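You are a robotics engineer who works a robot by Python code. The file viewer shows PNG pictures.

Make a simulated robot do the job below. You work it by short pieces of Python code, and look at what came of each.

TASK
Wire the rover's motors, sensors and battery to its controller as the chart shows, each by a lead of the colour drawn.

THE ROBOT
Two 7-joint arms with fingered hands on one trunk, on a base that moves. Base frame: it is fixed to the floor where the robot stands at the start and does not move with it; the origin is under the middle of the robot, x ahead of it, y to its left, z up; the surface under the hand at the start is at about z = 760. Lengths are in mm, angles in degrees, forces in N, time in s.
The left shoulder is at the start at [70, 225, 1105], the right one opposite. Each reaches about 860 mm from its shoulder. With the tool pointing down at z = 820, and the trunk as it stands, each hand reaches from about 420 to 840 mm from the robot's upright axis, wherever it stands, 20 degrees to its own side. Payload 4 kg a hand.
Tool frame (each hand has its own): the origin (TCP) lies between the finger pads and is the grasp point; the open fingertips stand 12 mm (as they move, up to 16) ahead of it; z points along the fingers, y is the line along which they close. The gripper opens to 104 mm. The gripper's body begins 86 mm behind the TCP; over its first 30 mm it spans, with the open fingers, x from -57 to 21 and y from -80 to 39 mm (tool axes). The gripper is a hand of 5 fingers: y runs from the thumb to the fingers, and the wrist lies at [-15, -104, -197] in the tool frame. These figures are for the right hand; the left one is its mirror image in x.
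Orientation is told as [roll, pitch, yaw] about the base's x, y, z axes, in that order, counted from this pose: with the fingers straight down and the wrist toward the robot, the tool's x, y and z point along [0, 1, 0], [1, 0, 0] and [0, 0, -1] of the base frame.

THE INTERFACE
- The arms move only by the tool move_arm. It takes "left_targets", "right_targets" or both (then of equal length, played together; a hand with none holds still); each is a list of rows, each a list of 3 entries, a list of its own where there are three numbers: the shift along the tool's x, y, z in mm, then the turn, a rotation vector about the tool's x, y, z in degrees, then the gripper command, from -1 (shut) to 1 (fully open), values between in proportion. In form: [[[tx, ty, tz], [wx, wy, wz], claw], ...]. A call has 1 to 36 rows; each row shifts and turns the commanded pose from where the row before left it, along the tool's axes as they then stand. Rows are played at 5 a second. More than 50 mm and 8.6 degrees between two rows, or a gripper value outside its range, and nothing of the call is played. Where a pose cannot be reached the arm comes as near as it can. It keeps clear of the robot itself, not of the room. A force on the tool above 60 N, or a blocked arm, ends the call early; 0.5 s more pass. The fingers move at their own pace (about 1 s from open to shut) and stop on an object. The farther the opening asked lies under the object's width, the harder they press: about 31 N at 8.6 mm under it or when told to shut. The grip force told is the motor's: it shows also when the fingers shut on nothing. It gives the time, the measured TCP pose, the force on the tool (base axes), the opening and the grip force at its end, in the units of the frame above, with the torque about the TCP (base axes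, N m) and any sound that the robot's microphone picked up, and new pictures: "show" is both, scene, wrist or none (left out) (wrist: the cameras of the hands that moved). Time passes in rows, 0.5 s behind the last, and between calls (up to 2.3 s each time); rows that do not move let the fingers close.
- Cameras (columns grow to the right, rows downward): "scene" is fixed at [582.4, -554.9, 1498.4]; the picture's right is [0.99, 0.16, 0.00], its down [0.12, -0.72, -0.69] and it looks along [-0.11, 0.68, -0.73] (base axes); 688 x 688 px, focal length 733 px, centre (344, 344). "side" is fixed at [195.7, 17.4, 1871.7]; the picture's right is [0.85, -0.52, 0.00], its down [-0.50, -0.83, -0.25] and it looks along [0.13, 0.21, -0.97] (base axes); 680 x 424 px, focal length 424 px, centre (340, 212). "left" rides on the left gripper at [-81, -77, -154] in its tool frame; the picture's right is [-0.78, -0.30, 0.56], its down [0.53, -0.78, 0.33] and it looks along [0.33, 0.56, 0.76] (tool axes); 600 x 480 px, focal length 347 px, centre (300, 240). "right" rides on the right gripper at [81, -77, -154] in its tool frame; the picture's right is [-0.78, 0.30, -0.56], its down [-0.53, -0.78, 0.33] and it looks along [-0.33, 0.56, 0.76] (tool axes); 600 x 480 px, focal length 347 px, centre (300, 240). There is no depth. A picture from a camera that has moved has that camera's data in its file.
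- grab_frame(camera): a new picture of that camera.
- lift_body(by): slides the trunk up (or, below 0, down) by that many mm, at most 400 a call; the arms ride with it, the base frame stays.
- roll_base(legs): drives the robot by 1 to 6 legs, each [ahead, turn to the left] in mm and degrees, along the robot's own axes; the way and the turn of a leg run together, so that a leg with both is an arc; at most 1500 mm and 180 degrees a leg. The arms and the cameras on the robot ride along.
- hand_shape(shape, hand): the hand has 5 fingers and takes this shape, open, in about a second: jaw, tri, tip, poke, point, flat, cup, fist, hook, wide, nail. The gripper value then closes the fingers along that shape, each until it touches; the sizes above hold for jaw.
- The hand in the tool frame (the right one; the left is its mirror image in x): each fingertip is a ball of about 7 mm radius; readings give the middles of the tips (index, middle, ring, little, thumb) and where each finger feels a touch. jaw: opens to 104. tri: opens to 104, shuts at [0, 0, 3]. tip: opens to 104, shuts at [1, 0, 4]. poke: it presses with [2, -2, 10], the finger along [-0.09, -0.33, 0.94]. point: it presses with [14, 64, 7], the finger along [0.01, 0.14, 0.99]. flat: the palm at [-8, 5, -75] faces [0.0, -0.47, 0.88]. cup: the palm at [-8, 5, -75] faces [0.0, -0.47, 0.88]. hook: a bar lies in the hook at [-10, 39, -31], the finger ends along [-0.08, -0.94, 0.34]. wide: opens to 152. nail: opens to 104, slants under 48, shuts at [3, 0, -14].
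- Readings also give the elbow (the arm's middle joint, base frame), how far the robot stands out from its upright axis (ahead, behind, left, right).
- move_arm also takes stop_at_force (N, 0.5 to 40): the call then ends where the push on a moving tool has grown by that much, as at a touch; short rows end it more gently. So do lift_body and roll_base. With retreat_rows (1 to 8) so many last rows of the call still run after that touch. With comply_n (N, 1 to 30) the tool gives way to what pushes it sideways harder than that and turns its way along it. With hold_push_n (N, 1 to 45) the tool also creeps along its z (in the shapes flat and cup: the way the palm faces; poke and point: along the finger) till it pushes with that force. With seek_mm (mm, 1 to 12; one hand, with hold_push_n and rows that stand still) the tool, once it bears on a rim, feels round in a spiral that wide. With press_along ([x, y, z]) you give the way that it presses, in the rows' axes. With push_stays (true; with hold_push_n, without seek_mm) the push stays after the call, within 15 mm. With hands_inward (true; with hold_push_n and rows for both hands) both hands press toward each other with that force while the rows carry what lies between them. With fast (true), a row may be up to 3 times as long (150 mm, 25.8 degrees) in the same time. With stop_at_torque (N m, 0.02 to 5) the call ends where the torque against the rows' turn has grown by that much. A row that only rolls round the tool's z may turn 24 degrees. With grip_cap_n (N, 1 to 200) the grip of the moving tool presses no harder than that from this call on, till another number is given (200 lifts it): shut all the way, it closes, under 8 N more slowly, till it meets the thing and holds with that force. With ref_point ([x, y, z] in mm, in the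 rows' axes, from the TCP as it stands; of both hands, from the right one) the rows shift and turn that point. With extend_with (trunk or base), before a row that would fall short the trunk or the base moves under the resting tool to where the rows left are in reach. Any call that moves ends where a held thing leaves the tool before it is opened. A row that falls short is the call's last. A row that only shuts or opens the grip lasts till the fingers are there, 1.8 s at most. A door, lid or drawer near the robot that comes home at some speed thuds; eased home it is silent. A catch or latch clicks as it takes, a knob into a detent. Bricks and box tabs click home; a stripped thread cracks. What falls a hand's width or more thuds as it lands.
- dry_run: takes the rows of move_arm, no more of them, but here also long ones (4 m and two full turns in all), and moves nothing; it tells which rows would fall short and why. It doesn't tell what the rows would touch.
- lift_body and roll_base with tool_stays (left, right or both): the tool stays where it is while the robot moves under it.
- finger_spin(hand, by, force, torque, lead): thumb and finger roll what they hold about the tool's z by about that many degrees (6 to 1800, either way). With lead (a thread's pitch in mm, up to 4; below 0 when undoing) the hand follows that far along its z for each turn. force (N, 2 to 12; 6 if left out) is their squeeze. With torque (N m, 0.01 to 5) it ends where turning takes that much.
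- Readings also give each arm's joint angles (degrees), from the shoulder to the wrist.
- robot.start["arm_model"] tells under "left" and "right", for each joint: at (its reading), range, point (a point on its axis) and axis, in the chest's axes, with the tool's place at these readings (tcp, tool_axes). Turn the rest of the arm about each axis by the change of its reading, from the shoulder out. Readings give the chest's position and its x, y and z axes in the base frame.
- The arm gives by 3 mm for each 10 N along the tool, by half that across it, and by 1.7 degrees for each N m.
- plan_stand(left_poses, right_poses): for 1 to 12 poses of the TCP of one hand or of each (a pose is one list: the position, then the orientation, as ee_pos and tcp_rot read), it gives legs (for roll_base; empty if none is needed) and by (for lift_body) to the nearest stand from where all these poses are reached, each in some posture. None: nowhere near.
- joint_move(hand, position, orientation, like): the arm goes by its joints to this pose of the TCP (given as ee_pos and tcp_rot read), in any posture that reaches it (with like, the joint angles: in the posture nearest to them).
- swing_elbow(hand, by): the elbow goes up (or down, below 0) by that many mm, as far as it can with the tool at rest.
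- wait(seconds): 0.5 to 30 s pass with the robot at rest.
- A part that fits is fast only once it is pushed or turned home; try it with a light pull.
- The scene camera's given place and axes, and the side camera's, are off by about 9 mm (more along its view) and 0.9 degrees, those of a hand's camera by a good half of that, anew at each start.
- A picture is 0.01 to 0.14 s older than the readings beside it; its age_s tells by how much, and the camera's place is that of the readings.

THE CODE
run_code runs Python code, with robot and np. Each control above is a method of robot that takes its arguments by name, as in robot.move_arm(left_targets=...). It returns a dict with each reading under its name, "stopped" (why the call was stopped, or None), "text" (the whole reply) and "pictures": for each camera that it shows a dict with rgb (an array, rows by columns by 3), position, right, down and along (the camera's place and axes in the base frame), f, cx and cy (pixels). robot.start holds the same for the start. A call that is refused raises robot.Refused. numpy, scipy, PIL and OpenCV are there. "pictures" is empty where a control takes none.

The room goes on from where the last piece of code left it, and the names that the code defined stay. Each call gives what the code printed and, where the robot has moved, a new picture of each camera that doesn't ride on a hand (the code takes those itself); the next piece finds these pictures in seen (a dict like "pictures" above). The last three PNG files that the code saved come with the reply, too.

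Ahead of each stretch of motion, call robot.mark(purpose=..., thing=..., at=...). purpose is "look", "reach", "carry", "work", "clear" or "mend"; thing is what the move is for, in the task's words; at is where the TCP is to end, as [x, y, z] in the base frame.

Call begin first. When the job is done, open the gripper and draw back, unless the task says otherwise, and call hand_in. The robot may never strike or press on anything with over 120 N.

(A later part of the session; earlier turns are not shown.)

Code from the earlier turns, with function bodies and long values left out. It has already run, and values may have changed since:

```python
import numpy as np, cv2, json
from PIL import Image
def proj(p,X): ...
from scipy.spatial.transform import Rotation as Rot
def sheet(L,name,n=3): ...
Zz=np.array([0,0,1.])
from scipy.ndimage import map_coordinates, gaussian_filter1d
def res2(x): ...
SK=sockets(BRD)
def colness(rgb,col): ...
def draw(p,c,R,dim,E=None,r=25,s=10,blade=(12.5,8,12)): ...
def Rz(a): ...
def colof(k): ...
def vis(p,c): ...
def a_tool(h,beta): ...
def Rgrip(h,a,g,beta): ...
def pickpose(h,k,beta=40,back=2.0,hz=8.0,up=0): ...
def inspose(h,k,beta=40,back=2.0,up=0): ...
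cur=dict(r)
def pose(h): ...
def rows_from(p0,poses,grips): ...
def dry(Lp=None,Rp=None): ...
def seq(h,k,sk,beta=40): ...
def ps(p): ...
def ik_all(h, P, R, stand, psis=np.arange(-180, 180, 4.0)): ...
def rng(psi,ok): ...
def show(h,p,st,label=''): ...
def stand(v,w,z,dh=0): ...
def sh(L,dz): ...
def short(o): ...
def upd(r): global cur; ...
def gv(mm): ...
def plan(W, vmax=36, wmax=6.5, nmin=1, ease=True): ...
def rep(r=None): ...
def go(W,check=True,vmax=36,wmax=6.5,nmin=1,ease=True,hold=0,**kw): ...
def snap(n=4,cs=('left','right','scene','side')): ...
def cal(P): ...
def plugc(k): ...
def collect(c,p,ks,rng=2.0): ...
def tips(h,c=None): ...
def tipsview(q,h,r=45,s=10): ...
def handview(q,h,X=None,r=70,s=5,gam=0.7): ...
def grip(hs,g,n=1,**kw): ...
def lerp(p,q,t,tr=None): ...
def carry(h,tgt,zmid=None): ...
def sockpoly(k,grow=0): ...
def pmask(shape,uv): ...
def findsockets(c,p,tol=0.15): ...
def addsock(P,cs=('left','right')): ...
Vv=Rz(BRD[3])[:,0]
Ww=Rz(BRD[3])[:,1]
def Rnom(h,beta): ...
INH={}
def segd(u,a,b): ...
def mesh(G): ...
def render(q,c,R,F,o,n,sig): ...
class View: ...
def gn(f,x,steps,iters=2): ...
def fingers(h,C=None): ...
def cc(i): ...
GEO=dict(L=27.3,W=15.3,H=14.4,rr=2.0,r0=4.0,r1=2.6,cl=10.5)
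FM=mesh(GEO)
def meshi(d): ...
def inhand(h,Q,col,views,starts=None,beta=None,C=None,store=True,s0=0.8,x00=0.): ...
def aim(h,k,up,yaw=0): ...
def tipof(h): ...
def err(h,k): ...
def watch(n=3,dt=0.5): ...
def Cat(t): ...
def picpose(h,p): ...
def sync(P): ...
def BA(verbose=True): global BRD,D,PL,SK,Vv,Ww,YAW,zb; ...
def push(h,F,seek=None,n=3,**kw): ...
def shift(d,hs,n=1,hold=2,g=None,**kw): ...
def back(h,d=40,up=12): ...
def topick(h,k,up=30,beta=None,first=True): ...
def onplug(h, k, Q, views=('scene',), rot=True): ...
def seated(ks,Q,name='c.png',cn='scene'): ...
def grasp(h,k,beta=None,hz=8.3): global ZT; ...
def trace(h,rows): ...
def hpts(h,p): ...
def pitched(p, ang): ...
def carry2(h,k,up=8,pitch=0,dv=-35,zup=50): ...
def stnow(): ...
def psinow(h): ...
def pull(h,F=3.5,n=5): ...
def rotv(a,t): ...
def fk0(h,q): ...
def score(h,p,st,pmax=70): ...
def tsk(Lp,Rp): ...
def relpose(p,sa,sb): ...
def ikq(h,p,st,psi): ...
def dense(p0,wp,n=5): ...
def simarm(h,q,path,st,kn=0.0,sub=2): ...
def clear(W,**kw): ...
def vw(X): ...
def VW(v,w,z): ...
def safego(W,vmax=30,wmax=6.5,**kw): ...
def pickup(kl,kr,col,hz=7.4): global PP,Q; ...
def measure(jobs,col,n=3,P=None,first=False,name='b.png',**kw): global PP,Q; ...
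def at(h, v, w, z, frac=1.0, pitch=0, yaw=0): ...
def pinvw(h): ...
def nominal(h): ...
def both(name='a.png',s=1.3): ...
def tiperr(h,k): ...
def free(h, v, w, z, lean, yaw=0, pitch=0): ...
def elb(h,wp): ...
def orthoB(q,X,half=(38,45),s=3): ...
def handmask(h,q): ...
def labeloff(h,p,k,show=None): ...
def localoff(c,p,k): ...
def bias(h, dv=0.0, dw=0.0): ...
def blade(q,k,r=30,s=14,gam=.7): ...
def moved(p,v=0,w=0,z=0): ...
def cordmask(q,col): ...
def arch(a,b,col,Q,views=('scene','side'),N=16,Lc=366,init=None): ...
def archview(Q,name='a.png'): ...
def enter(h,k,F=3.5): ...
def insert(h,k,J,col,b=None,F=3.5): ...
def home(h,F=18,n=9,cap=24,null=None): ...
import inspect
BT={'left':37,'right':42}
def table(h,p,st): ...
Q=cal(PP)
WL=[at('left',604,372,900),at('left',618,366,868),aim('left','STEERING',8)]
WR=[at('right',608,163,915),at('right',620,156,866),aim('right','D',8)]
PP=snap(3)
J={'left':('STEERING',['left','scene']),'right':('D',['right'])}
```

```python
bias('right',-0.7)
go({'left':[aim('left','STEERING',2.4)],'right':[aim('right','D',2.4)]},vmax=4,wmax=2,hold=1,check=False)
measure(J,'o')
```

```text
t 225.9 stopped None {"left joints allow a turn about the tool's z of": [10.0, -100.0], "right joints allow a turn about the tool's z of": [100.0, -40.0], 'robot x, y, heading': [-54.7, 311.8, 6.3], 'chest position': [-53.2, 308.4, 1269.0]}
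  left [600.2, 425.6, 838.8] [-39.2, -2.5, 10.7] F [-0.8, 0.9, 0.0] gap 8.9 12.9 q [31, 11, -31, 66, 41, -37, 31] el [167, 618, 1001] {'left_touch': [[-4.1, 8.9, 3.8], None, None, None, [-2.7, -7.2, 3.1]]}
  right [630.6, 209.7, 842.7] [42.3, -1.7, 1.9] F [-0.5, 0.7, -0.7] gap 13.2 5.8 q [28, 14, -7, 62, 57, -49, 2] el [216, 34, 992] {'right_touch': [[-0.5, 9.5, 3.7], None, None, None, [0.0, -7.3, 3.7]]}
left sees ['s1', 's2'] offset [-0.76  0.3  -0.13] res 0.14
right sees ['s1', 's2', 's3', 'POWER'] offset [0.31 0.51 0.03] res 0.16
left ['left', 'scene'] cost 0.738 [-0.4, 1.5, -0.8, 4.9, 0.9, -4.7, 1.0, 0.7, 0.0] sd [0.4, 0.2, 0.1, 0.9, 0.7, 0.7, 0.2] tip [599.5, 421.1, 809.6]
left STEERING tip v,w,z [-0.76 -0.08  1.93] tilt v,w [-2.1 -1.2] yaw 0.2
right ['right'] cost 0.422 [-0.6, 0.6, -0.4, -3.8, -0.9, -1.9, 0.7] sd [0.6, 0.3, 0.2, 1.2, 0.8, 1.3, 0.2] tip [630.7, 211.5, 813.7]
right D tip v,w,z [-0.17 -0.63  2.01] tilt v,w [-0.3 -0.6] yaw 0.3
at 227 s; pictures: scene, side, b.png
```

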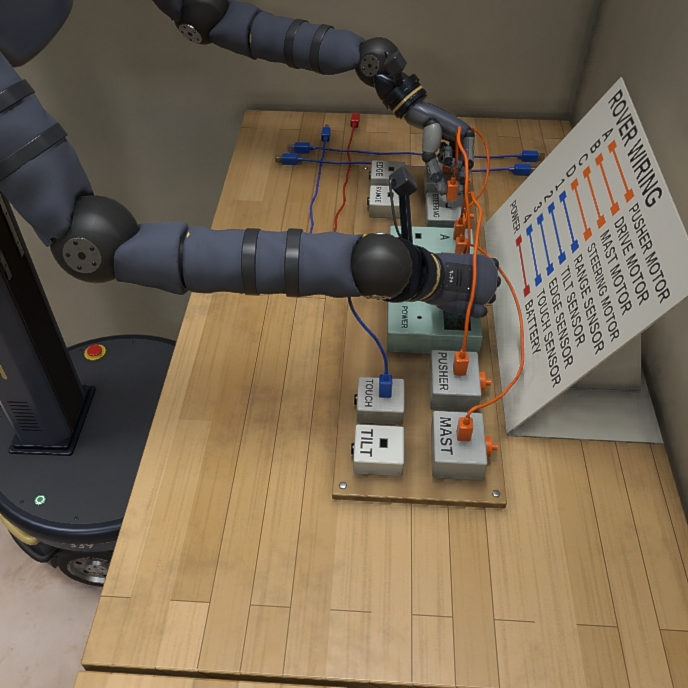

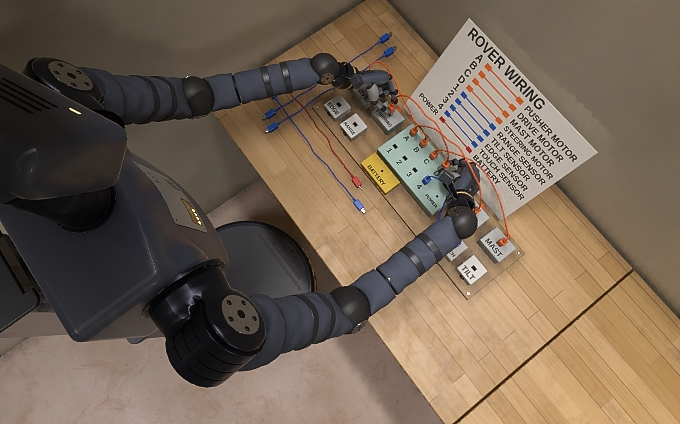

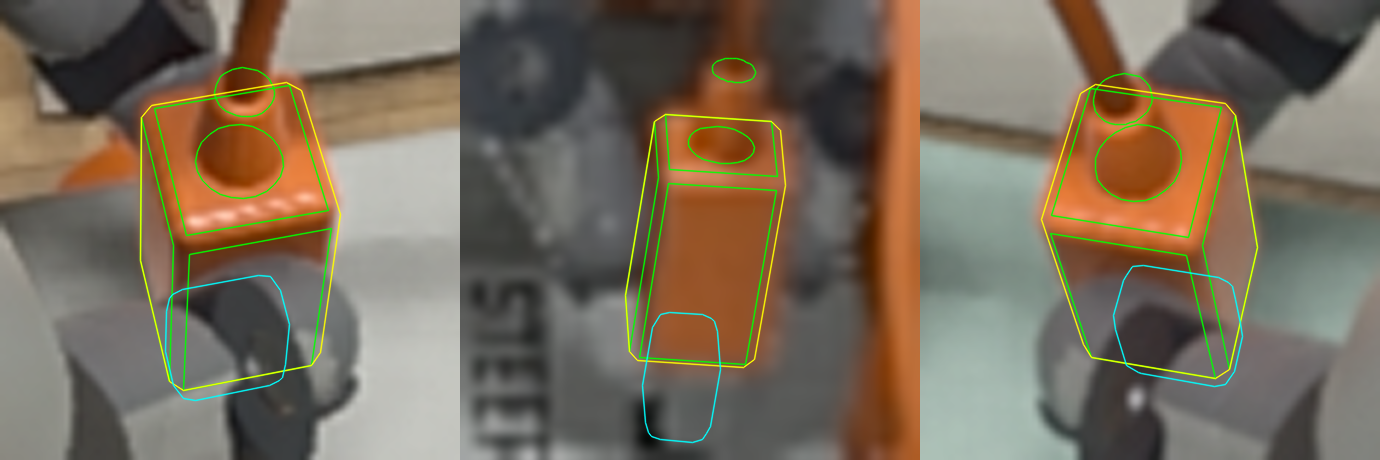

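```python
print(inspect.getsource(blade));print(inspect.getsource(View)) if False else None
def zoom(q,P,half=22,size=600,pts=None):
    u=proj(q,np.array([P]))[0];x0,y0=u[0]-half,u[1]-half;s=size/(2*half)
    M=np.array([[s,0,-(x0-.5)*s-.5],[0,s,-(y0-.5)*s-.5]]);im=cv2.warpAffine(q['rgb'].astype(np.float32),M,(size,size),flags=cv2.INTER_CUBIC)
    im=np.clip(im,0,255).astype(np.uint8).copy()
    if pts is not None:
        for poly in pts:
            uu=(proj(q,np.array(poly))-[x0,y0])*s;cv2.polylines(im,[uu.round().astype(np.int32)],True,(0,255,0),1)
    return im
def sq(k,a=5.5,b=5.): return [SK[k]+i*a*Vv+j*b*Ww for i,j in((1,1),(1,-1),(-1,-1),(-1,1))]
k='STEERING'
Image.fromarray(np.hstack([zoom(Q['scene'],SK[k]+Zz*15,22,600,[sq(k)]),zoom(Q['right'],SK[k]+Zz*15,30,600,[sq(k)])])).save('a.png')
```

```text
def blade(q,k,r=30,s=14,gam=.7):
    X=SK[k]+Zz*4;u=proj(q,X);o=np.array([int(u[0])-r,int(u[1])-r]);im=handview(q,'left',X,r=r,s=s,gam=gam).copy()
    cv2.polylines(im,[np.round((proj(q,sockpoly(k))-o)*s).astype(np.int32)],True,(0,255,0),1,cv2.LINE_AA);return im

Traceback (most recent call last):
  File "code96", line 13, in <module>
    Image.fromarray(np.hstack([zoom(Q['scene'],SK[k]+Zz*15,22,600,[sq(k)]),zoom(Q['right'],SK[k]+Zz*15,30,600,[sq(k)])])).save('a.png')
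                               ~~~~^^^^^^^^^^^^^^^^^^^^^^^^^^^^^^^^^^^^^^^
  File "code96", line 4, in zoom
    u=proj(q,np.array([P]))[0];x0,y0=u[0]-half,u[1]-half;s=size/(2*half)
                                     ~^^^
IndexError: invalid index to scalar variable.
at 227 s; pictures: none, as the robot has not moved
```

```python
Image.fromarray(np.hstack([blade(Q['scene'],'STEERING',r=24,s=14),blade(Q['right'],'STEERING',r=24,s=14)])).save('a.png')
print(sockpoly('STEERING')-SK['STEERING'])
```

```text
[[ 3.92461766  6.89564183  0.        ]
 [ 5.13580104 -6.04781346  0.        ]
 [-3.92461766 -6.89564183  0.        ]
 [-5.13580104  6.04781346  0.        ]]
at 227 s; pictures: a.png
```

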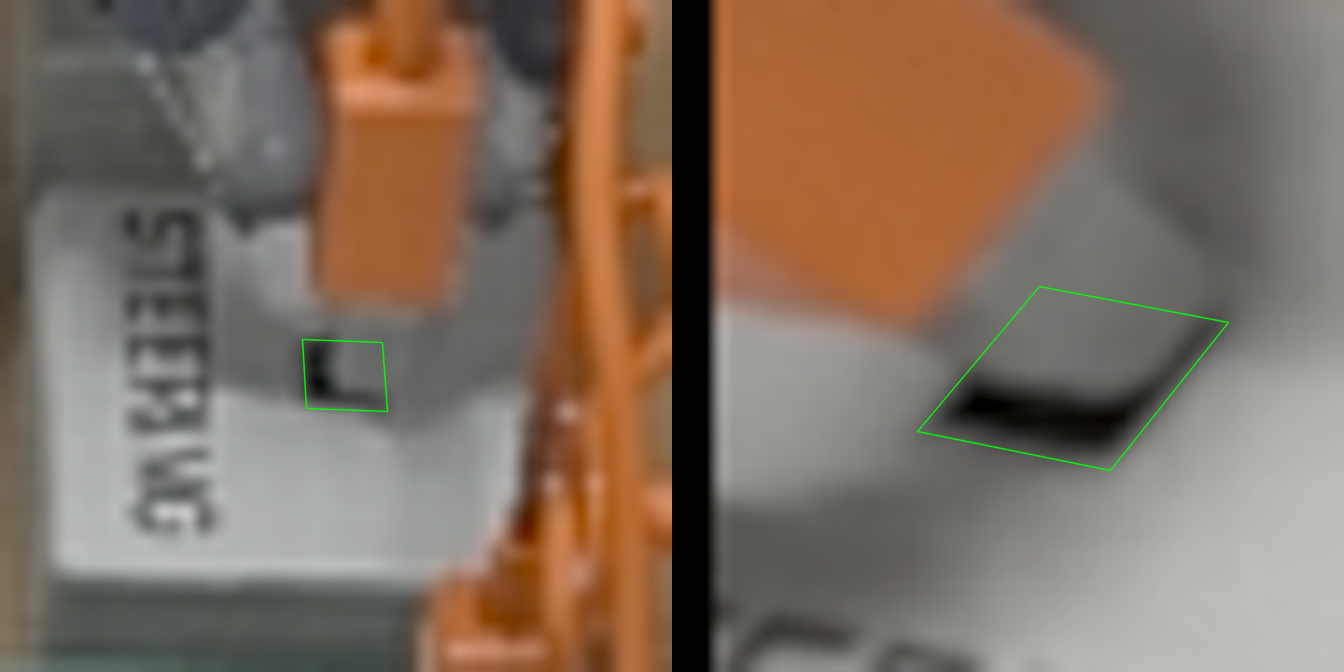

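```python
L=[]
for views,st_ in((['left'],[np.zeros(6)]),(['left','scene'],[np.array([0,0,0,4,0,2.])]),(['left','scene'],[np.array([0,0,1,4,2,2.]),np.array([0,-1,0,4,0,3.])])):
    L+=inhand('left',Q,'o',views,st_,beta=BT['left']);err('left','STEERING')
sheet(L,'b.png',3)
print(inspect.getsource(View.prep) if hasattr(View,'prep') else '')
```

```text
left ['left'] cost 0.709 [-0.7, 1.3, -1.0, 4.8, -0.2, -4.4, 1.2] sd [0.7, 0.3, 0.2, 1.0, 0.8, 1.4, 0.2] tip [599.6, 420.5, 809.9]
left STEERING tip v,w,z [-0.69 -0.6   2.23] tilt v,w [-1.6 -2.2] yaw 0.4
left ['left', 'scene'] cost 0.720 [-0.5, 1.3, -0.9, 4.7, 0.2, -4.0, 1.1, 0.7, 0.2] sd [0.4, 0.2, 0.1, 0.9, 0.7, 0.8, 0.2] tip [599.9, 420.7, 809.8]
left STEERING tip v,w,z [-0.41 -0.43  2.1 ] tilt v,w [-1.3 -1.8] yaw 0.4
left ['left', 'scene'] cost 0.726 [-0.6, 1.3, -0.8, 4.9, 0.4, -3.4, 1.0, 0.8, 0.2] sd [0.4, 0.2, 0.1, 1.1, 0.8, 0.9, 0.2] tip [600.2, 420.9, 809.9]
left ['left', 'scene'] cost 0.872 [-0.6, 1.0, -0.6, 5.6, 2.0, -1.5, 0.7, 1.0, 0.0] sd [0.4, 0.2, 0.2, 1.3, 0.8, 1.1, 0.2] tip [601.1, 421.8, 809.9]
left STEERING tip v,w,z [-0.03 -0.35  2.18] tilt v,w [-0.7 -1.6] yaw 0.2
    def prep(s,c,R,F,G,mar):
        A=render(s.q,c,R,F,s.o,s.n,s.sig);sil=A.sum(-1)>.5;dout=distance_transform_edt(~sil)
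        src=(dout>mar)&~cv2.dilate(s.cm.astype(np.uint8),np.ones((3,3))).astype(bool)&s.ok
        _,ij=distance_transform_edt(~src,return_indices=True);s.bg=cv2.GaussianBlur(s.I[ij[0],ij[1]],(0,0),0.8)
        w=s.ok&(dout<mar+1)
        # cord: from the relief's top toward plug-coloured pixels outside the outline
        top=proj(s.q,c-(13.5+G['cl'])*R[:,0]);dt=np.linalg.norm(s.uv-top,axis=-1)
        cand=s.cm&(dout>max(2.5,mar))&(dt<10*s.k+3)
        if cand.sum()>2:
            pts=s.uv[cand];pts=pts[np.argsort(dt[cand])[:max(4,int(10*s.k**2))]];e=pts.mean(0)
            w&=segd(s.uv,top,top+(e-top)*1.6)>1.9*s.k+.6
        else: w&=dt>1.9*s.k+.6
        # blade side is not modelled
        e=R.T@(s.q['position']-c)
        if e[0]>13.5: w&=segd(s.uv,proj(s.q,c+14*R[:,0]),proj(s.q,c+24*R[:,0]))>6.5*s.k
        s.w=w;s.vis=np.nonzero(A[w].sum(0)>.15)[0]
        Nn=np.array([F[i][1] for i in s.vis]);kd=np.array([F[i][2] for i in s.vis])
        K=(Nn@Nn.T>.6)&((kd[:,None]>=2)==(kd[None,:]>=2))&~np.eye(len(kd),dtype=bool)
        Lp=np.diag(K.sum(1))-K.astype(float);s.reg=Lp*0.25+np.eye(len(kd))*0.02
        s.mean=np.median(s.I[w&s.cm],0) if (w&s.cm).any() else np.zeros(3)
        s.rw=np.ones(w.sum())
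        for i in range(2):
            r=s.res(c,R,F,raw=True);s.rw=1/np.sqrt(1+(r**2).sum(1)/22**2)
at 227 s; pictures: b.png
```

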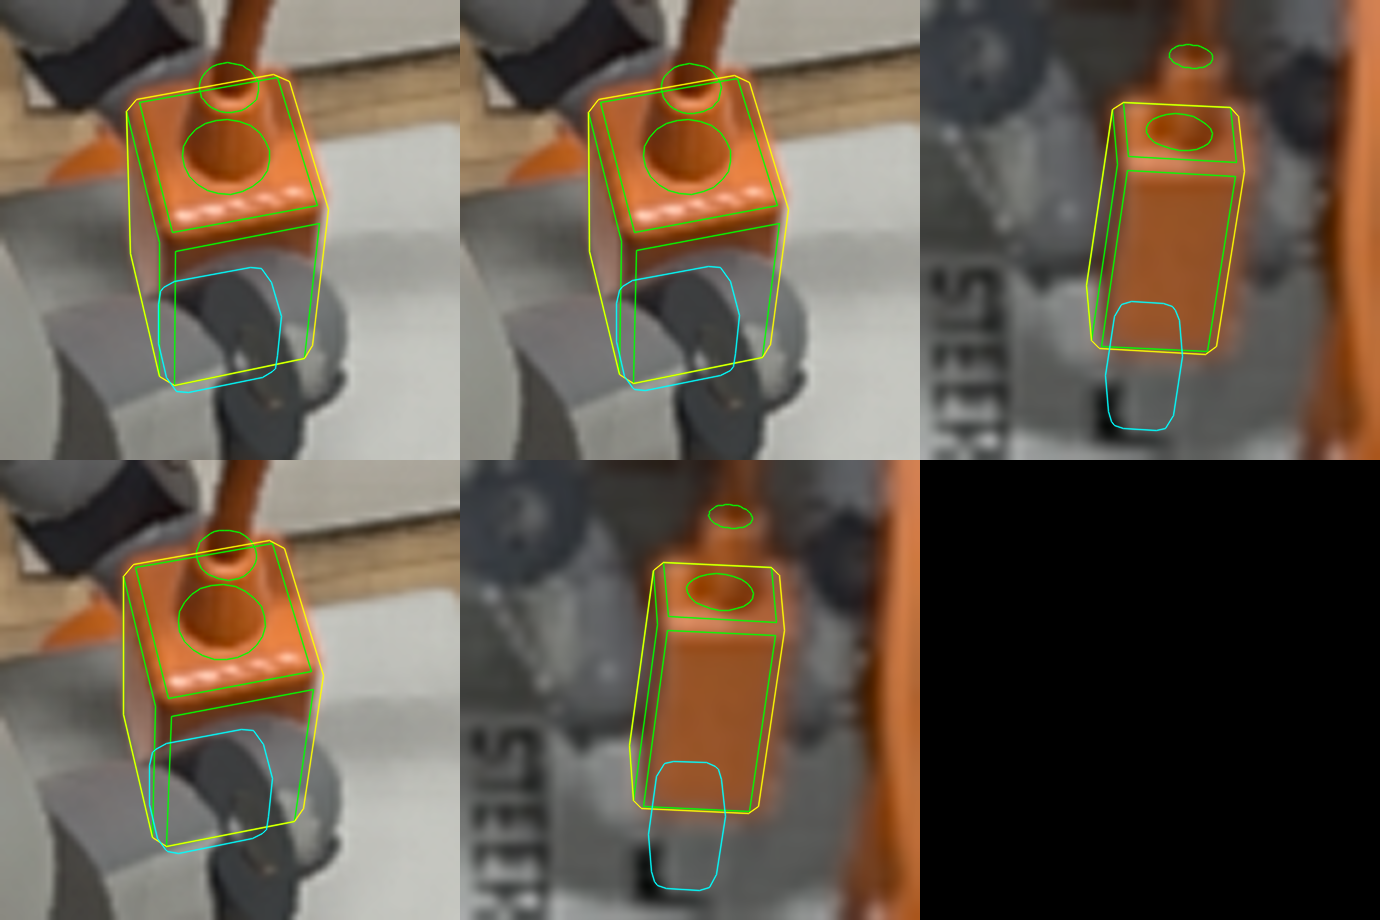

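```python
def setinh(h,x):
    x=np.array(x,float);ft=np.array(cur[h+'_fingertips']);mid=(ft[0]+ft[4])/2+np.array([0,.4,0]);R0_=Rnom(h,BT[h]);c0=mid-11.5*R0_[:,0]
    R=R0_@Rot.from_rotvec(np.radians(x[3:6])).as_matrix();INH[h]=(c0+R0_@x[:3]+13.5*R[:,0],R,x)
def over(h,views,col,size=460):
    P,R=pose(h);c,Rp,_=INH[h];c=P+R@c;Rp=R@Rp;L=[]
    for v in views:
        V=View(Q[v],v,c,col,fingers(h,cur));V.prep(c,Rp,FM,GEO,2);L.append(V.show(c,Rp,FM,size))
    return L
setinh('left',[-0.2,0.5,1.6,5.9,2.9,0.7]);err('left','STEERING');L=over('left',['left','scene'],'o')
setinh('left',[-0.2,0.5,0.,5.5,1.5,0.7]);err('left','STEERING');L+=over('left',['left','scene'],'o')
sheet(L,'b.png',2)
```

```text
left STEERING tip v,w,z [ 2.15 -1.    1.86] tilt v,w [3.3 1.1] yaw -0.6
left STEERING tip v,w,z [ 2.04 -0.37  1.8 ] tilt v,w [ 3.3 -0.3] yaw -0.2
at 227 s; pictures: b.png
```

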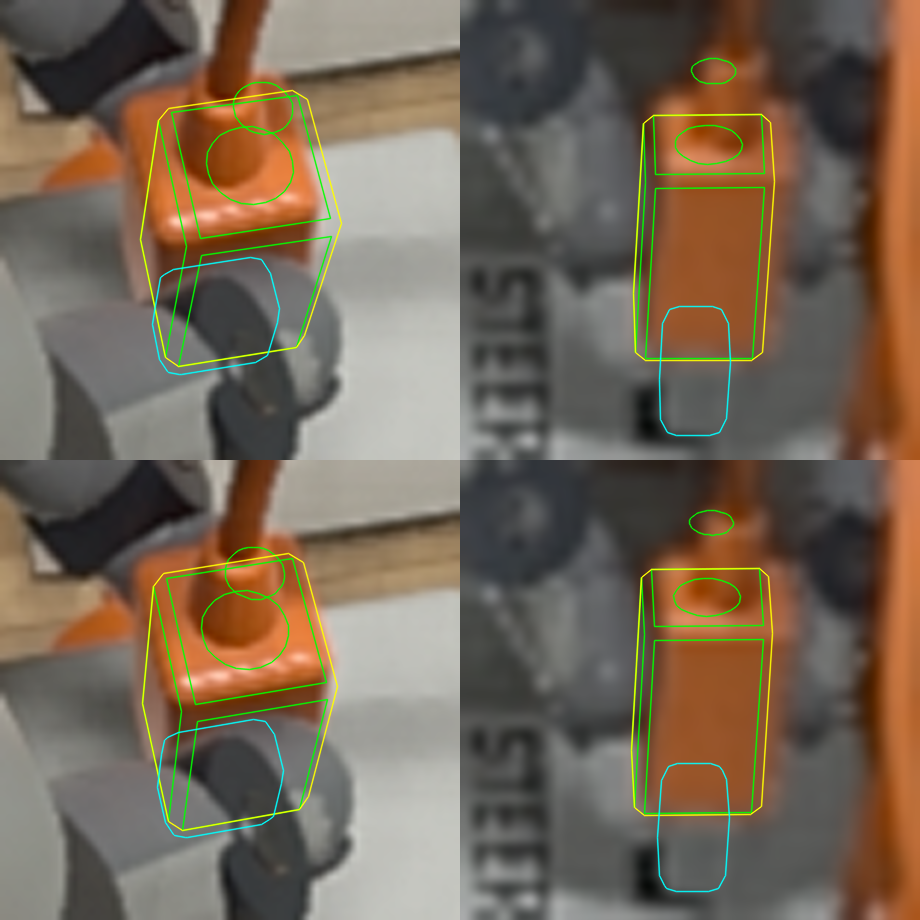

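```python
PP=snap(3);sync(PP);Q=cal(PP)
print(labeloff('left',PP['left'],'STEERING','c.png'))
print(localoff('left',PP['left'],'STEERING'),cur['left_ee_pos'],cur['left_tcp_rot'])
Image.fromarray(np.hstack([blade(Q['scene'],'STEERING',r=24,s=14),blade(Q['right'],'STEERING',r=24,s=14)])).save('a.png')
Image.fromarray(np.hstack([PP['left']['rgb'],PP['right']['rgb']]).astype(np.uint8)).save('b.png')
```

```text
left STEERING label offset v,w -0.83 0.50 score 0.87 px 6376
(array([-0.87629265,  0.42018524,  0.        ]), np.float32(0.87218493))
left sees ['s1', 's2'] offset [-0.83  0.31 -0.13] res 0.16
[-0.83485271  0.30747621 -0.13386957] [599.46, 425.7, 837.71] [-39.1, -2.53, 10.63]
at 230 s; pictures: c.png, a.png, b.png
```

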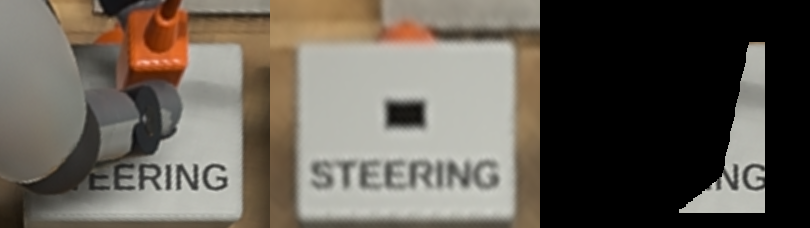

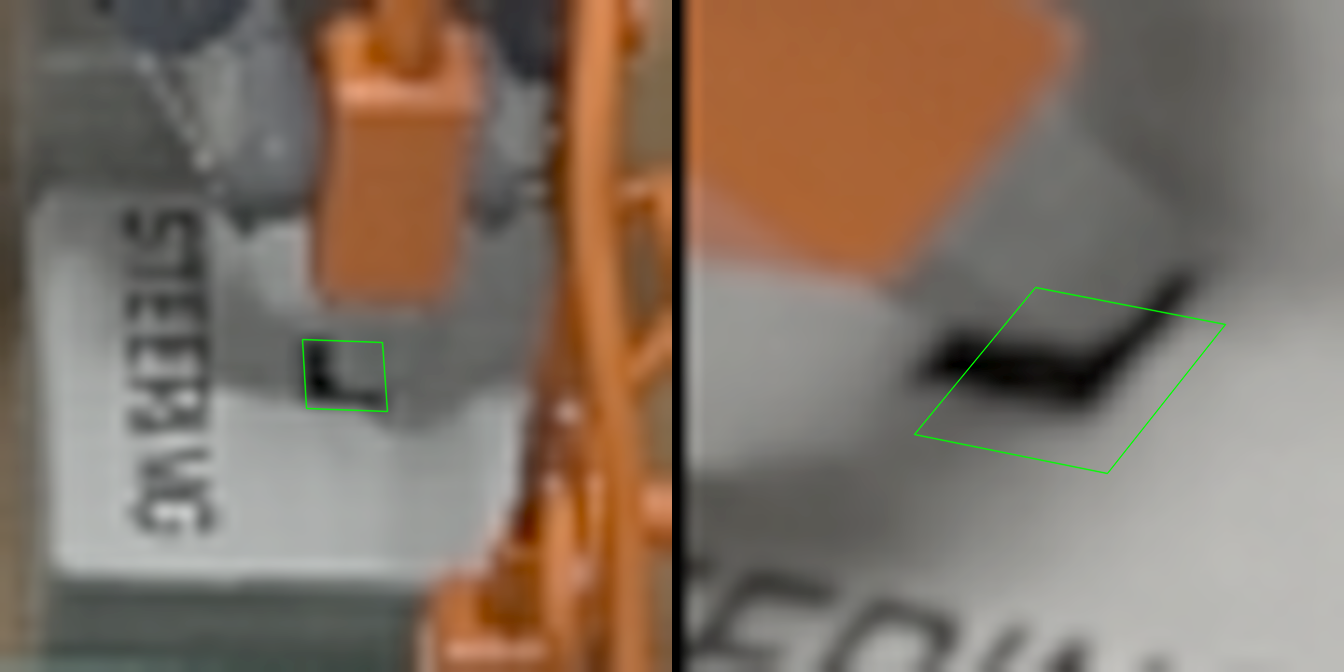

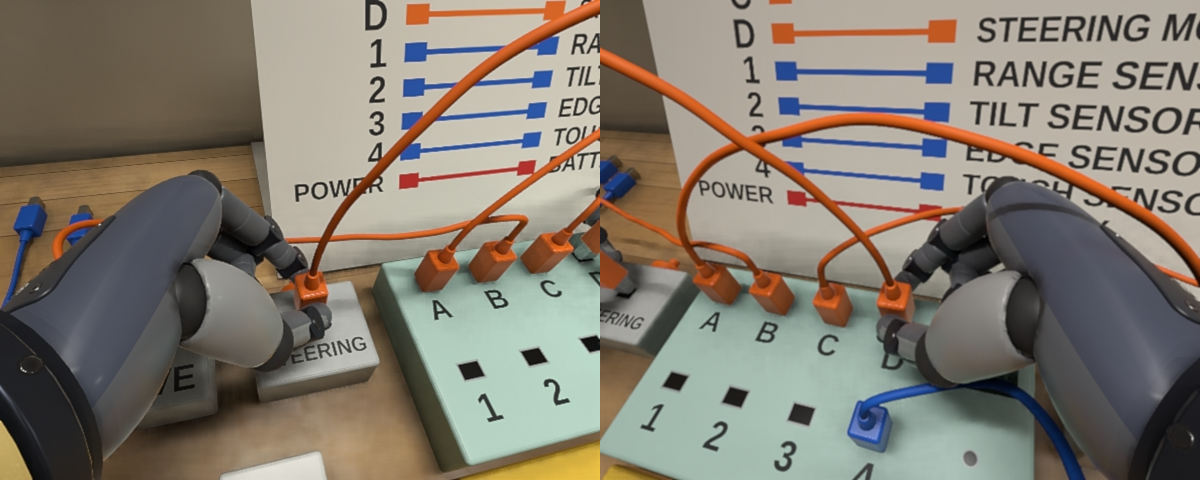

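```python
def settip(h,k,e,tilt=(0,0),yaw=0):
    P,R=pose(h);a=-Zz+np.tan(np.radians(tilt[0]))*Vv+np.tan(np.radians(tilt[1]))*Ww;a/=np.linalg.norm(a);g=Rz(yaw)@Vv;g=g-a*(a@g);g/=np.linalg.norm(g)
    Rd=np.stack([a,g,np.cross(a,g)],1);t=SK[k]+VW(*e);INH[h]=(R.T@(t-26*a-P),R.T@Rd,INH[h][2])
settip('left','STEERING',(1.6,-0.6,1.8),(0,-1));err('left','STEERING')
robot.mark(purpose='work',thing='orange lead plug into STEERING motor socket',at=(pose('left')[0]-Zz*14).tolist())
r=enter('left','STEERING');print(tiperr('left','STEERING'))
PP=snap(2);sync(PP);Q=cal(PP)
Image.fromarray(np.hstack([blade(Q['scene'],'STEERING',r=24,s=14),blade(Q['right'],'STEERING',r=24,s=14)])).save('a.png')
```

```text
left STEERING tip v,w,z [ 1.6 -0.6  1.8] tilt v,w [ 0. -1.] yaw 0.0
t 231.4 stopped stopped in row 6 (left hand): the force on the tool changed by as much as was asked; the commanded pose now lies on the row's line, as far along as the tool got {"left joints allow a turn about the tool's z of": [10.0, -100.0], 'robot x, y, heading': [-54.7, 311.8, 6.3], 'chest position': [-54.2, 309.7, 1272.3], 'stopped in row 6 (left hand)': "the force on the tool changed by as much as was asked; the commanded pose now lies on the row's line, as far along as the tool got"}
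  left [598.9, 425.5, 836.7] [-39.2, -2.5, 10.7] F [0.6, 0.0, 1.2] gap 9.7 12.9 q [31, 12, -32, 66, 41, -36, 32] el [168, 618, 1003] {'left_touch': [[-3.5, 8.0, 3.8], None, None, None, [-3.2, -7.7, 3.0]]}
  right [630.7, 208.0, 843.1] [42.3, -1.7, 1.9] F [-0.4, 0.0, -0.1] gap 13.2 5.4 q [28, 14, -7, 62, 57, -48, 2] el [214, 36, 998] {'right_touch': [[-0.5, 8.7, 4.1], None, None, None, [0.3, -5.8, 2.9]]}
[ 1.01958104 -0.79507126  0.798535  ]
at 232 s; pictures: scene, side, a.png
```

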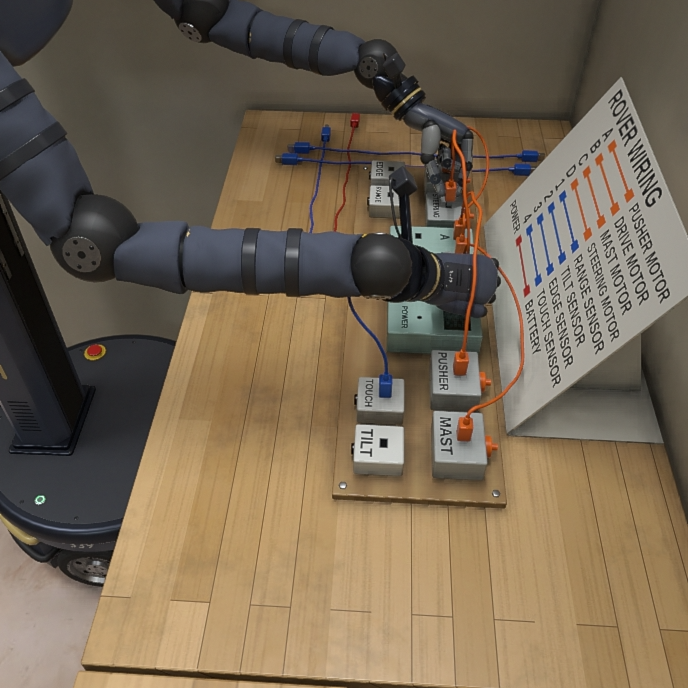

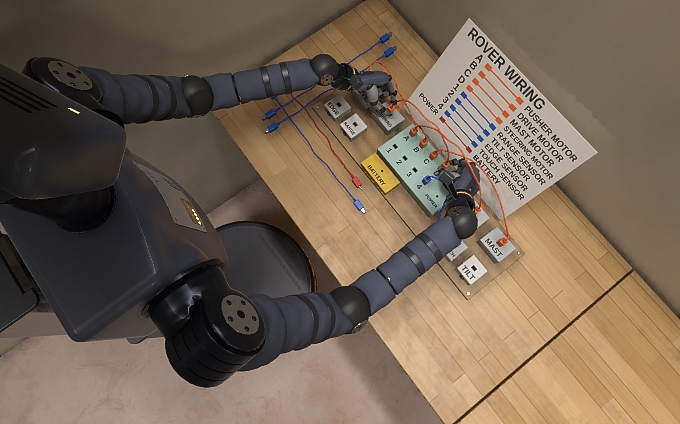

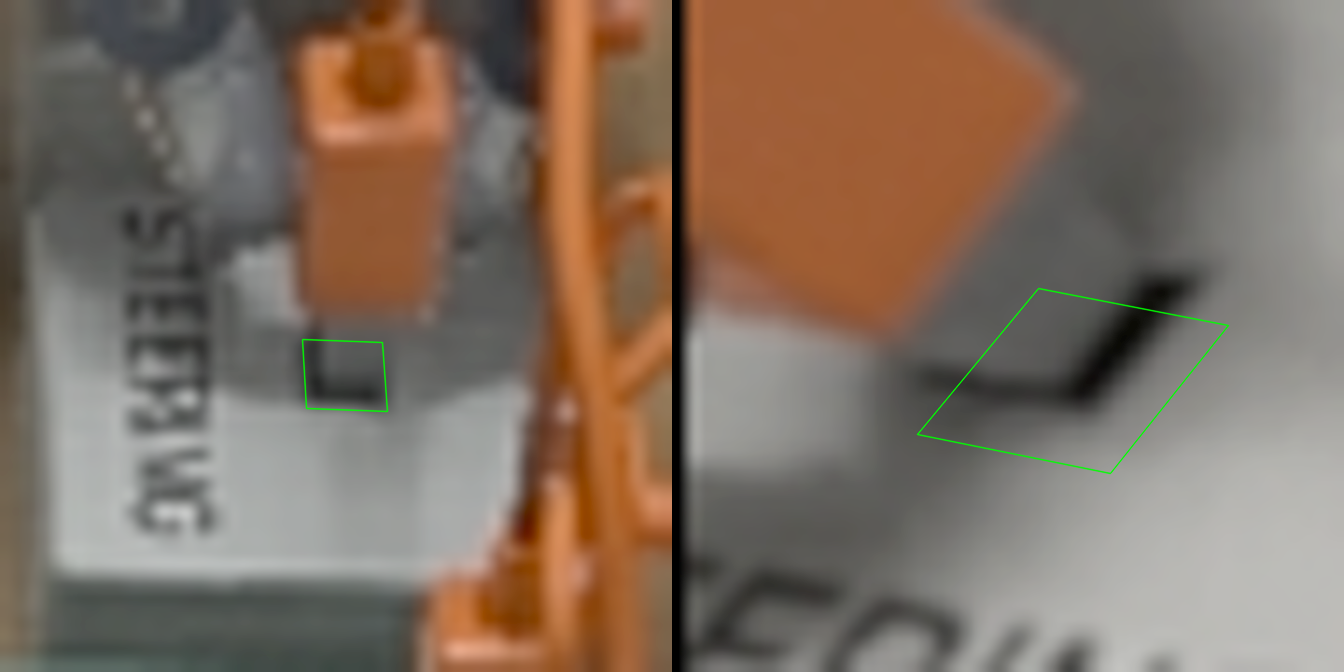

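```python
measure({'left':('STEERING',['left','scene'])},'o',first=True,s0=1.2)
L=inhand('left',Q,'o',['left'],[np.zeros(6),np.array([0,0,0,5,8,0.]),np.array([0,0,0,5,-8,0.])],beta=BT['left'],store=False,s0=1.2)
print(cur['left_fingertips'])
```

```text
left sees ['s1', 's2'] offset [ 0.06  0.82 -0.17] res 0.32
left ['left', 'scene'] cost 0.541 [-2.0, 0.6, 1.2, 5.5, 8.3, -1.6, 1.4, 0.5, -0.2] sd [0.4, 0.2, 0.1, 0.9, 0.8, 1.0, 0.2] tip [598.8, 423.7, 806.8]
left STEERING tip v,w,z [-1.22  2.65 -0.94] tilt v,w [0.7 6.3] yaw -0.1
left ['left'] cost 0.579 [-1.6, 0.7, 1.1, 5.5, 7.6, -1.8, 1.4] sd [0.8, 0.3, 0.2, 1.1, 0.9, 1.5, 0.2] tip [598.7, 423.3, 806.3]
left ['left'] cost 0.542 [-1.7, 0.8, 1.2, 5.7, 7.8, -1.6, 1.4] sd [0.7, 0.3, 0.2, 1.1, 0.8, 1.3, 0.2] tip [598.9, 423.4, 806.4]
left ['left'] cost 0.551 [-1.6, 0.8, 1.2, 6.0, 6.5, -2.0, 1.5] sd [0.9, 0.3, 0.2, 1.0, 0.9, 1.4, 0.2] tip [598.8, 422.4, 806.3]
[[-3.6, 9.2, 4.7], [8.5, -1.8, -59.0], [25.3, -4.7, -64.8], [36.4, -6.6, -70.1], [-1.5, -12.9, 2.9]]
at 235 s; pictures: b.png
```

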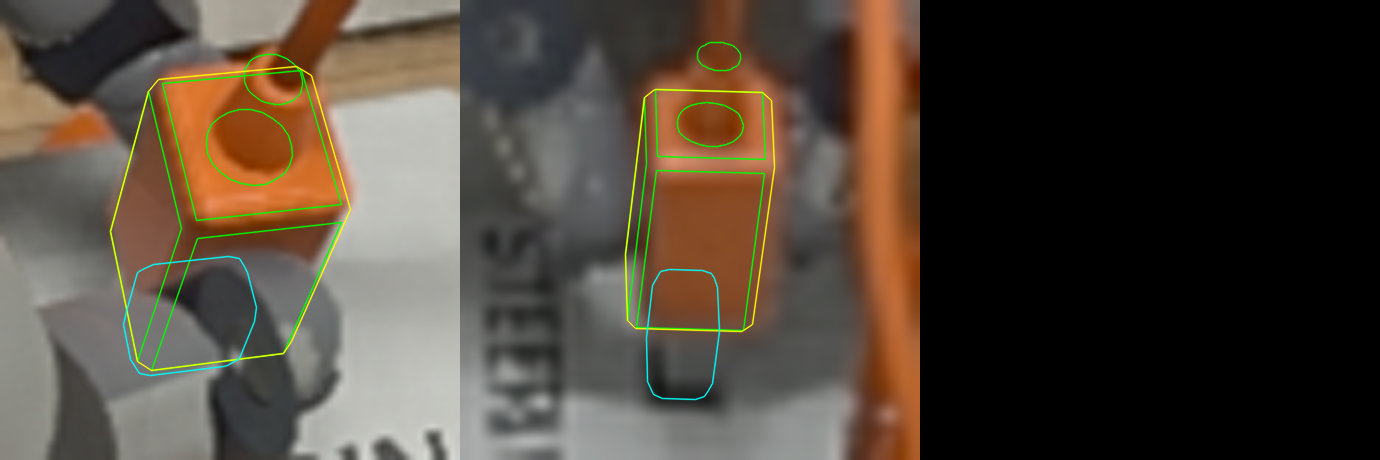

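```python
def aimt(h,k,e,tilt=(0,0),yaw=0):
    c,Rp,_=INH[h];a=-Zz+np.tan(np.radians(tilt[0]))*Vv+np.tan(np.radians(tilt[1]))*Ww;a/=np.linalg.norm(a);g=Rz(yaw)@Vv;g=g-a*(a@g);g/=np.linalg.norm(g)
    Rd=np.stack([a,g,np.cross(a,g)],1);R=Rd@Rp.T;return SK[k]+VW(*e)-26*a-R@c,R
settip('left','STEERING',(0.1,2.4,-0.7),(0.5,6.3))
robot.mark(purpose='mend',thing='orange lead plug at STEERING socket (blade on the rim)',at=aimt('left','STEERING',(0,0,1.8),(0,3.3))[0].tolist())
go({'left':[moved(pose('left'),z=2.2),aimt('left','STEERING',(0,0,1.8),(0,3.3))]},vmax=2.5,wmax=2,ease=False,hold=1,check=False)
measure({'left':('STEERING',['left','scene'])},'o',s0=1.0,x00=-1.7)
Image.fromarray(np.hstack([blade(Q['scene'],'STEERING',r=24,s=14),blade(Q['right'],'STEERING',r=24,s=14)])).save('a.png')
```

```text
t 235.9 stopped None {"left joints allow a turn about the tool's z of": [10.0, -100.0], 'robot x, y, heading': [-54.7, 311.8, 6.3], 'chest position': [-54.1, 309.7, 1272.3]}
  left [597.8, 425.8, 838.7] [-42.0, -1.7, 10.8] F [-0.3, 0.5, 0.3] gap 9.8 12.6 q [31, 12, -32, 65, 46, -35, 30] el [165, 621, 1003] {'left_touch': [[-2.7, 8.2, 4.5], None, None, None, [-1.9, -8.4, 2.8]]}
  right [630.8, 207.9, 843.0] [42.3, -1.7, 1.9] F [-0.4, 0.0, 0.4] gap 13.2 5.8 q [28, 14, -7, 62, 57, -48, 2] el [214, 36, 998] {'right_touch': [[-0.4, 8.7, 3.6], None, None, None, [-0.3, -7.3, 3.5]]}
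left sees ['s1', 's2'] offset [-0.83  1.67 -0.38] res 0.33
left ['left', 'scene'] cost 0.496 [-2.4, 1.2, 1.5, 6.2, 9.5, -3.0, 1.3, 0.3, 0.2] sd [0.4, 0.2, 0.1, 1.0, 0.7, 0.9, 0.2] tip [597.2, 423.3, 810.5]
left STEERING tip v,w,z [-2.81  2.42  2.83] tilt v,w [-1.1  4.6] yaw -0.8
at 237 s; pictures: scene, side, b.png, a.png
```

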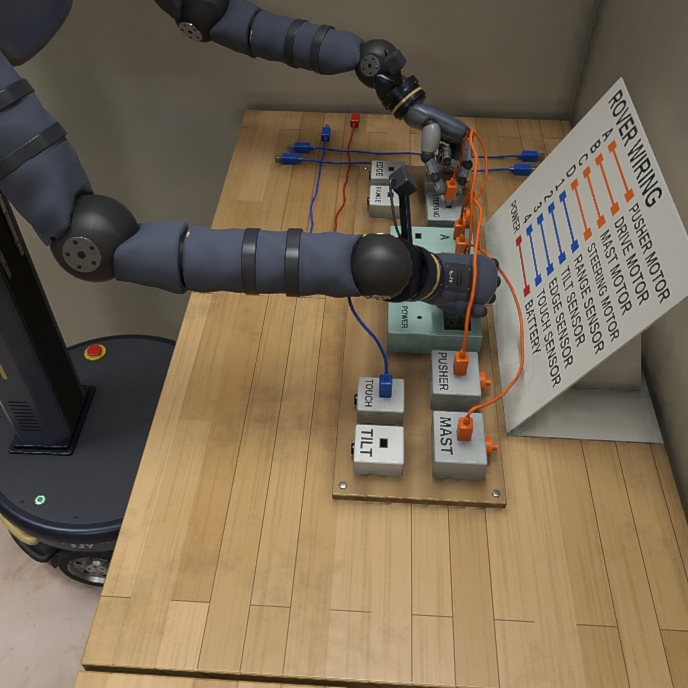

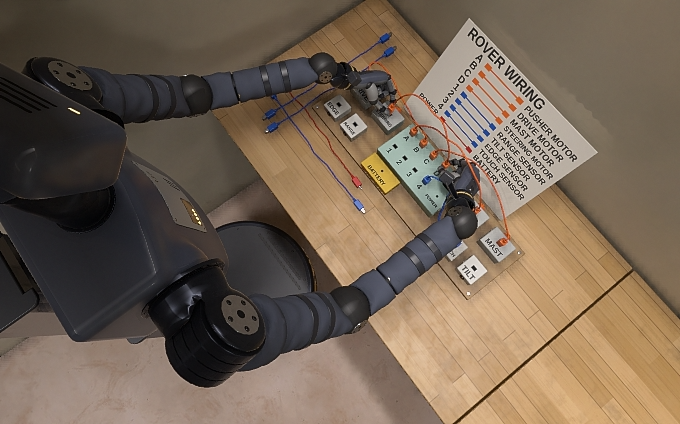

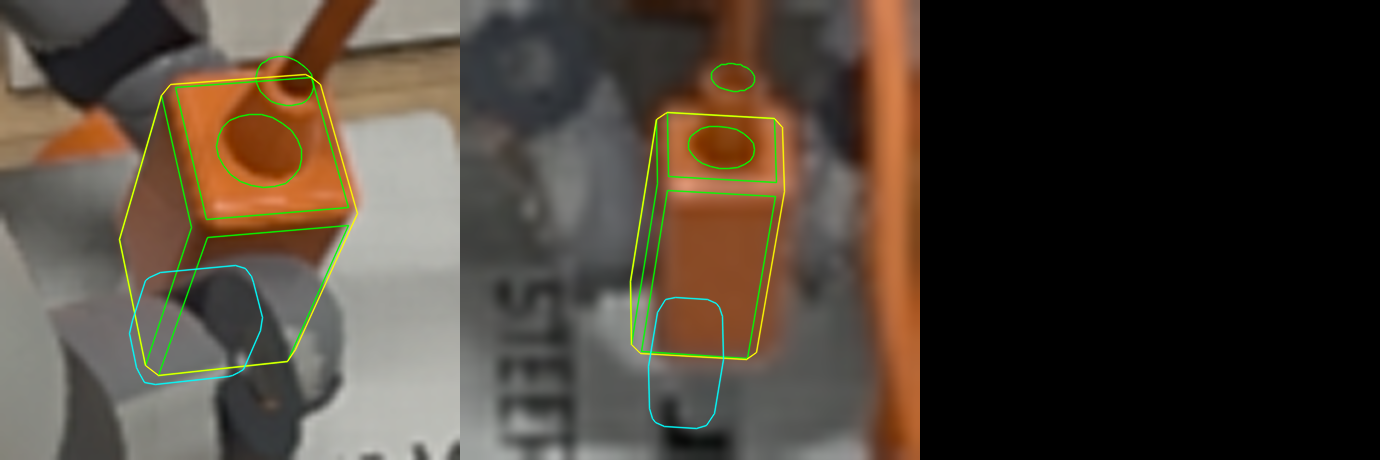

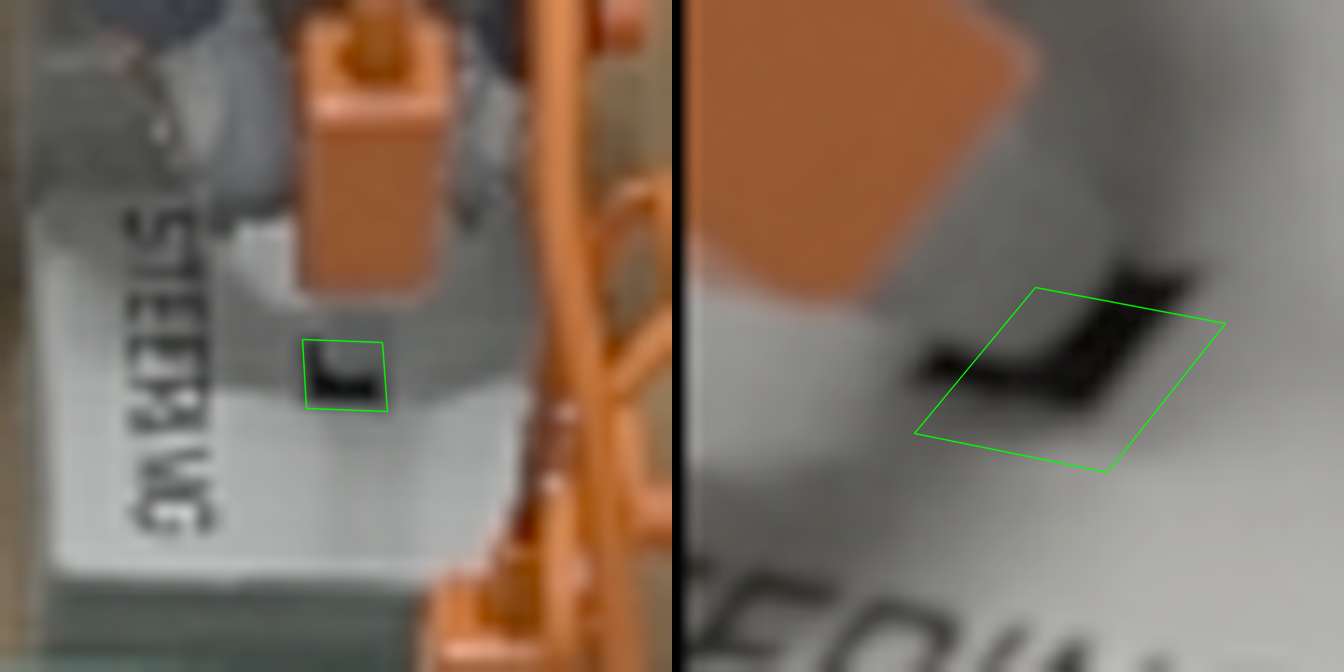

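```python
print(labeloff('left',PP['left'],'STEERING','c.png')[0]@np.stack([Vv,Ww],1))
def scenev(k,q,c0,zs=(3,10,17,23),col='o',wf=7):
    # v of the middle of the plug's face toward the scene camera, at heights above c0 (bottom of the body)
    out=[]
    for z in zs:
        vs=np.arange(-14,14.01,.25);prof=0
        for dz in(-1.5,0,1.5):
            uv=proj(q,c0+np.outer(vs,Vv)-wf*Ww+Zz*(z+dz))-.5;cm=colness(q['rgb'],col);prof=prof+map_coordinates(cm,[uv[:,1],uv[:,0]],order=1)/3
        m=np.median(prof[np.abs(vs)<3]);i0=len(vs)//2
        lo=prof[:i0].min();hi=prof[i0:].min();tl_=(m+lo)/2;th=(m+hi)/2
        i=i0
        while prof[i]>tl_:i-=1
        a=vs[i]+.25*(tl_-prof[i])/(prof[i+1]-prof[i]);i=i0
        while prof[i]>th:i+=1
        b=vs[i]-.25*(th-prof[i])/(prof[i-1]-prof[i]);out.append((round((a+b)/2,2),round(b-a,1)))
    return out
for k in('PUSHER','MAST'):print(k,scenev(k,Q['scene'],SK[k]))
print('held',scenev('STEERING',Q['scene'],SK['STEERING']+Zz*14+Ww*1.5))
```

```text
left STEERING label offset v,w -1.00 1.83 score 0.89 px 5728
[-1.          1.83333333]
PUSHER [(np.float64(0.2), np.float64(13.9)), (np.float64(-0.31), np.float64(15.3)), (np.float64(-0.6), np.float64(16.4)), (np.float64(-0.58), np.float64(16.5))]
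MAST [(np.float64(-0.02), np.float64(14.3)), (np.float64(-0.38), np.float64(15.2)), (np.float64(-0.54), np.float64(15.9)), (np.float64(-0.49), np.float64(16.0))]
held [(np.float64(0.32), np.float64(14.6)), (np.float64(-0.22), np.float64(15.6)), (np.float64(-0.65), np.float64(16.4)), (np.float64(-1.04), np.float64(17.0))]
at 237 s; pictures: c.png
```

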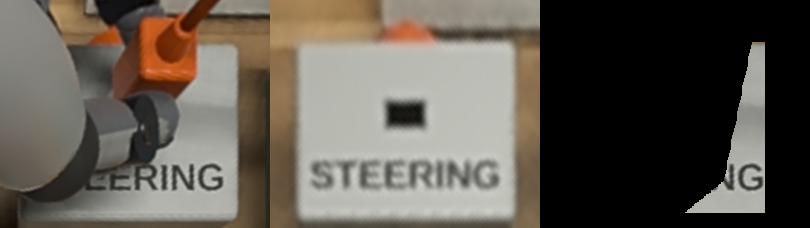

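```python
settip('left','STEERING',(0.7,2.3,1.8),(2,4.6))
go({'left':[aimt('left','STEERING',(0,0,1.3),(0.7,4.2))]},vmax=2.5,wmax=2,ease=False,hold=1,check=False)
measure({'left':('STEERING',['left'])},'o',s0=1.0,x00=-2)
print('held',scenev('STEERING',Q['scene'],SK['STEERING']+Zz*14))
Image.fromarray(np.hstack([blade(Q['scene'],'STEERING',r=24,s=14),blade(Q['right'],'STEERING',r=24,s=14)])).save('a.png')
```

```text
t 239.7 stopped None {"left joints allow a turn about the tool's z of": [10.0, -90.0], 'robot x, y, heading': [-54.7, 311.8, 6.3], 'chest position': [-54.1, 309.8, 1272.3]}
  left [598.4, 422.9, 838.9] [-42.5, -0.1, 10.9] F [-1.0, 0.6, 0.2] gap 9.8 13.3 q [32, 12, -32, 64, 47, -36, 30] el [164, 619, 1005] {'left_touch': [[-2.0, 8.4, 4.1], None, None, None, [-1.5, -7.5, 3.5]]}
  right [630.8, 207.9, 843.1] [42.3, -1.7, 1.9] F [0.6, -0.1, -0.4] gap 13.2 5.6 q [28, 14, -7, 62, 57, -48, 2] el [214, 36, 998] {'right_touch': [[0.2, 9.3, 4.0], None, None, None, [0.3, -7.6, 2.7]]}
left sees ['s1', 's2', 's3'] offset [ 0.74  0.5  -0.02] res 0.22
left ['left'] cost 0.417 [-3.1, 2.0, 2.5, 2.9, 9.6, -7.1, 1.2] sd [0.7, 0.3, 0.2, 1.1, 1.1, 1.4, 0.2] tip [594.6, 419.8, 811.4]
left STEERING tip v,w,z [-5.76 -0.85  3.74] tilt v,w [-7.   3.6] yaw 2.4
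held [(np.float64(-0.39), np.float64(15.5)), (np.float64(-0.79), np.float64(17.0)), (np.float64(-0.25), np.float64(16.6)), (np.float64(-0.28), np.float64(17.8))]
at 240 s; pictures: scene, side, b.png, a.png
```

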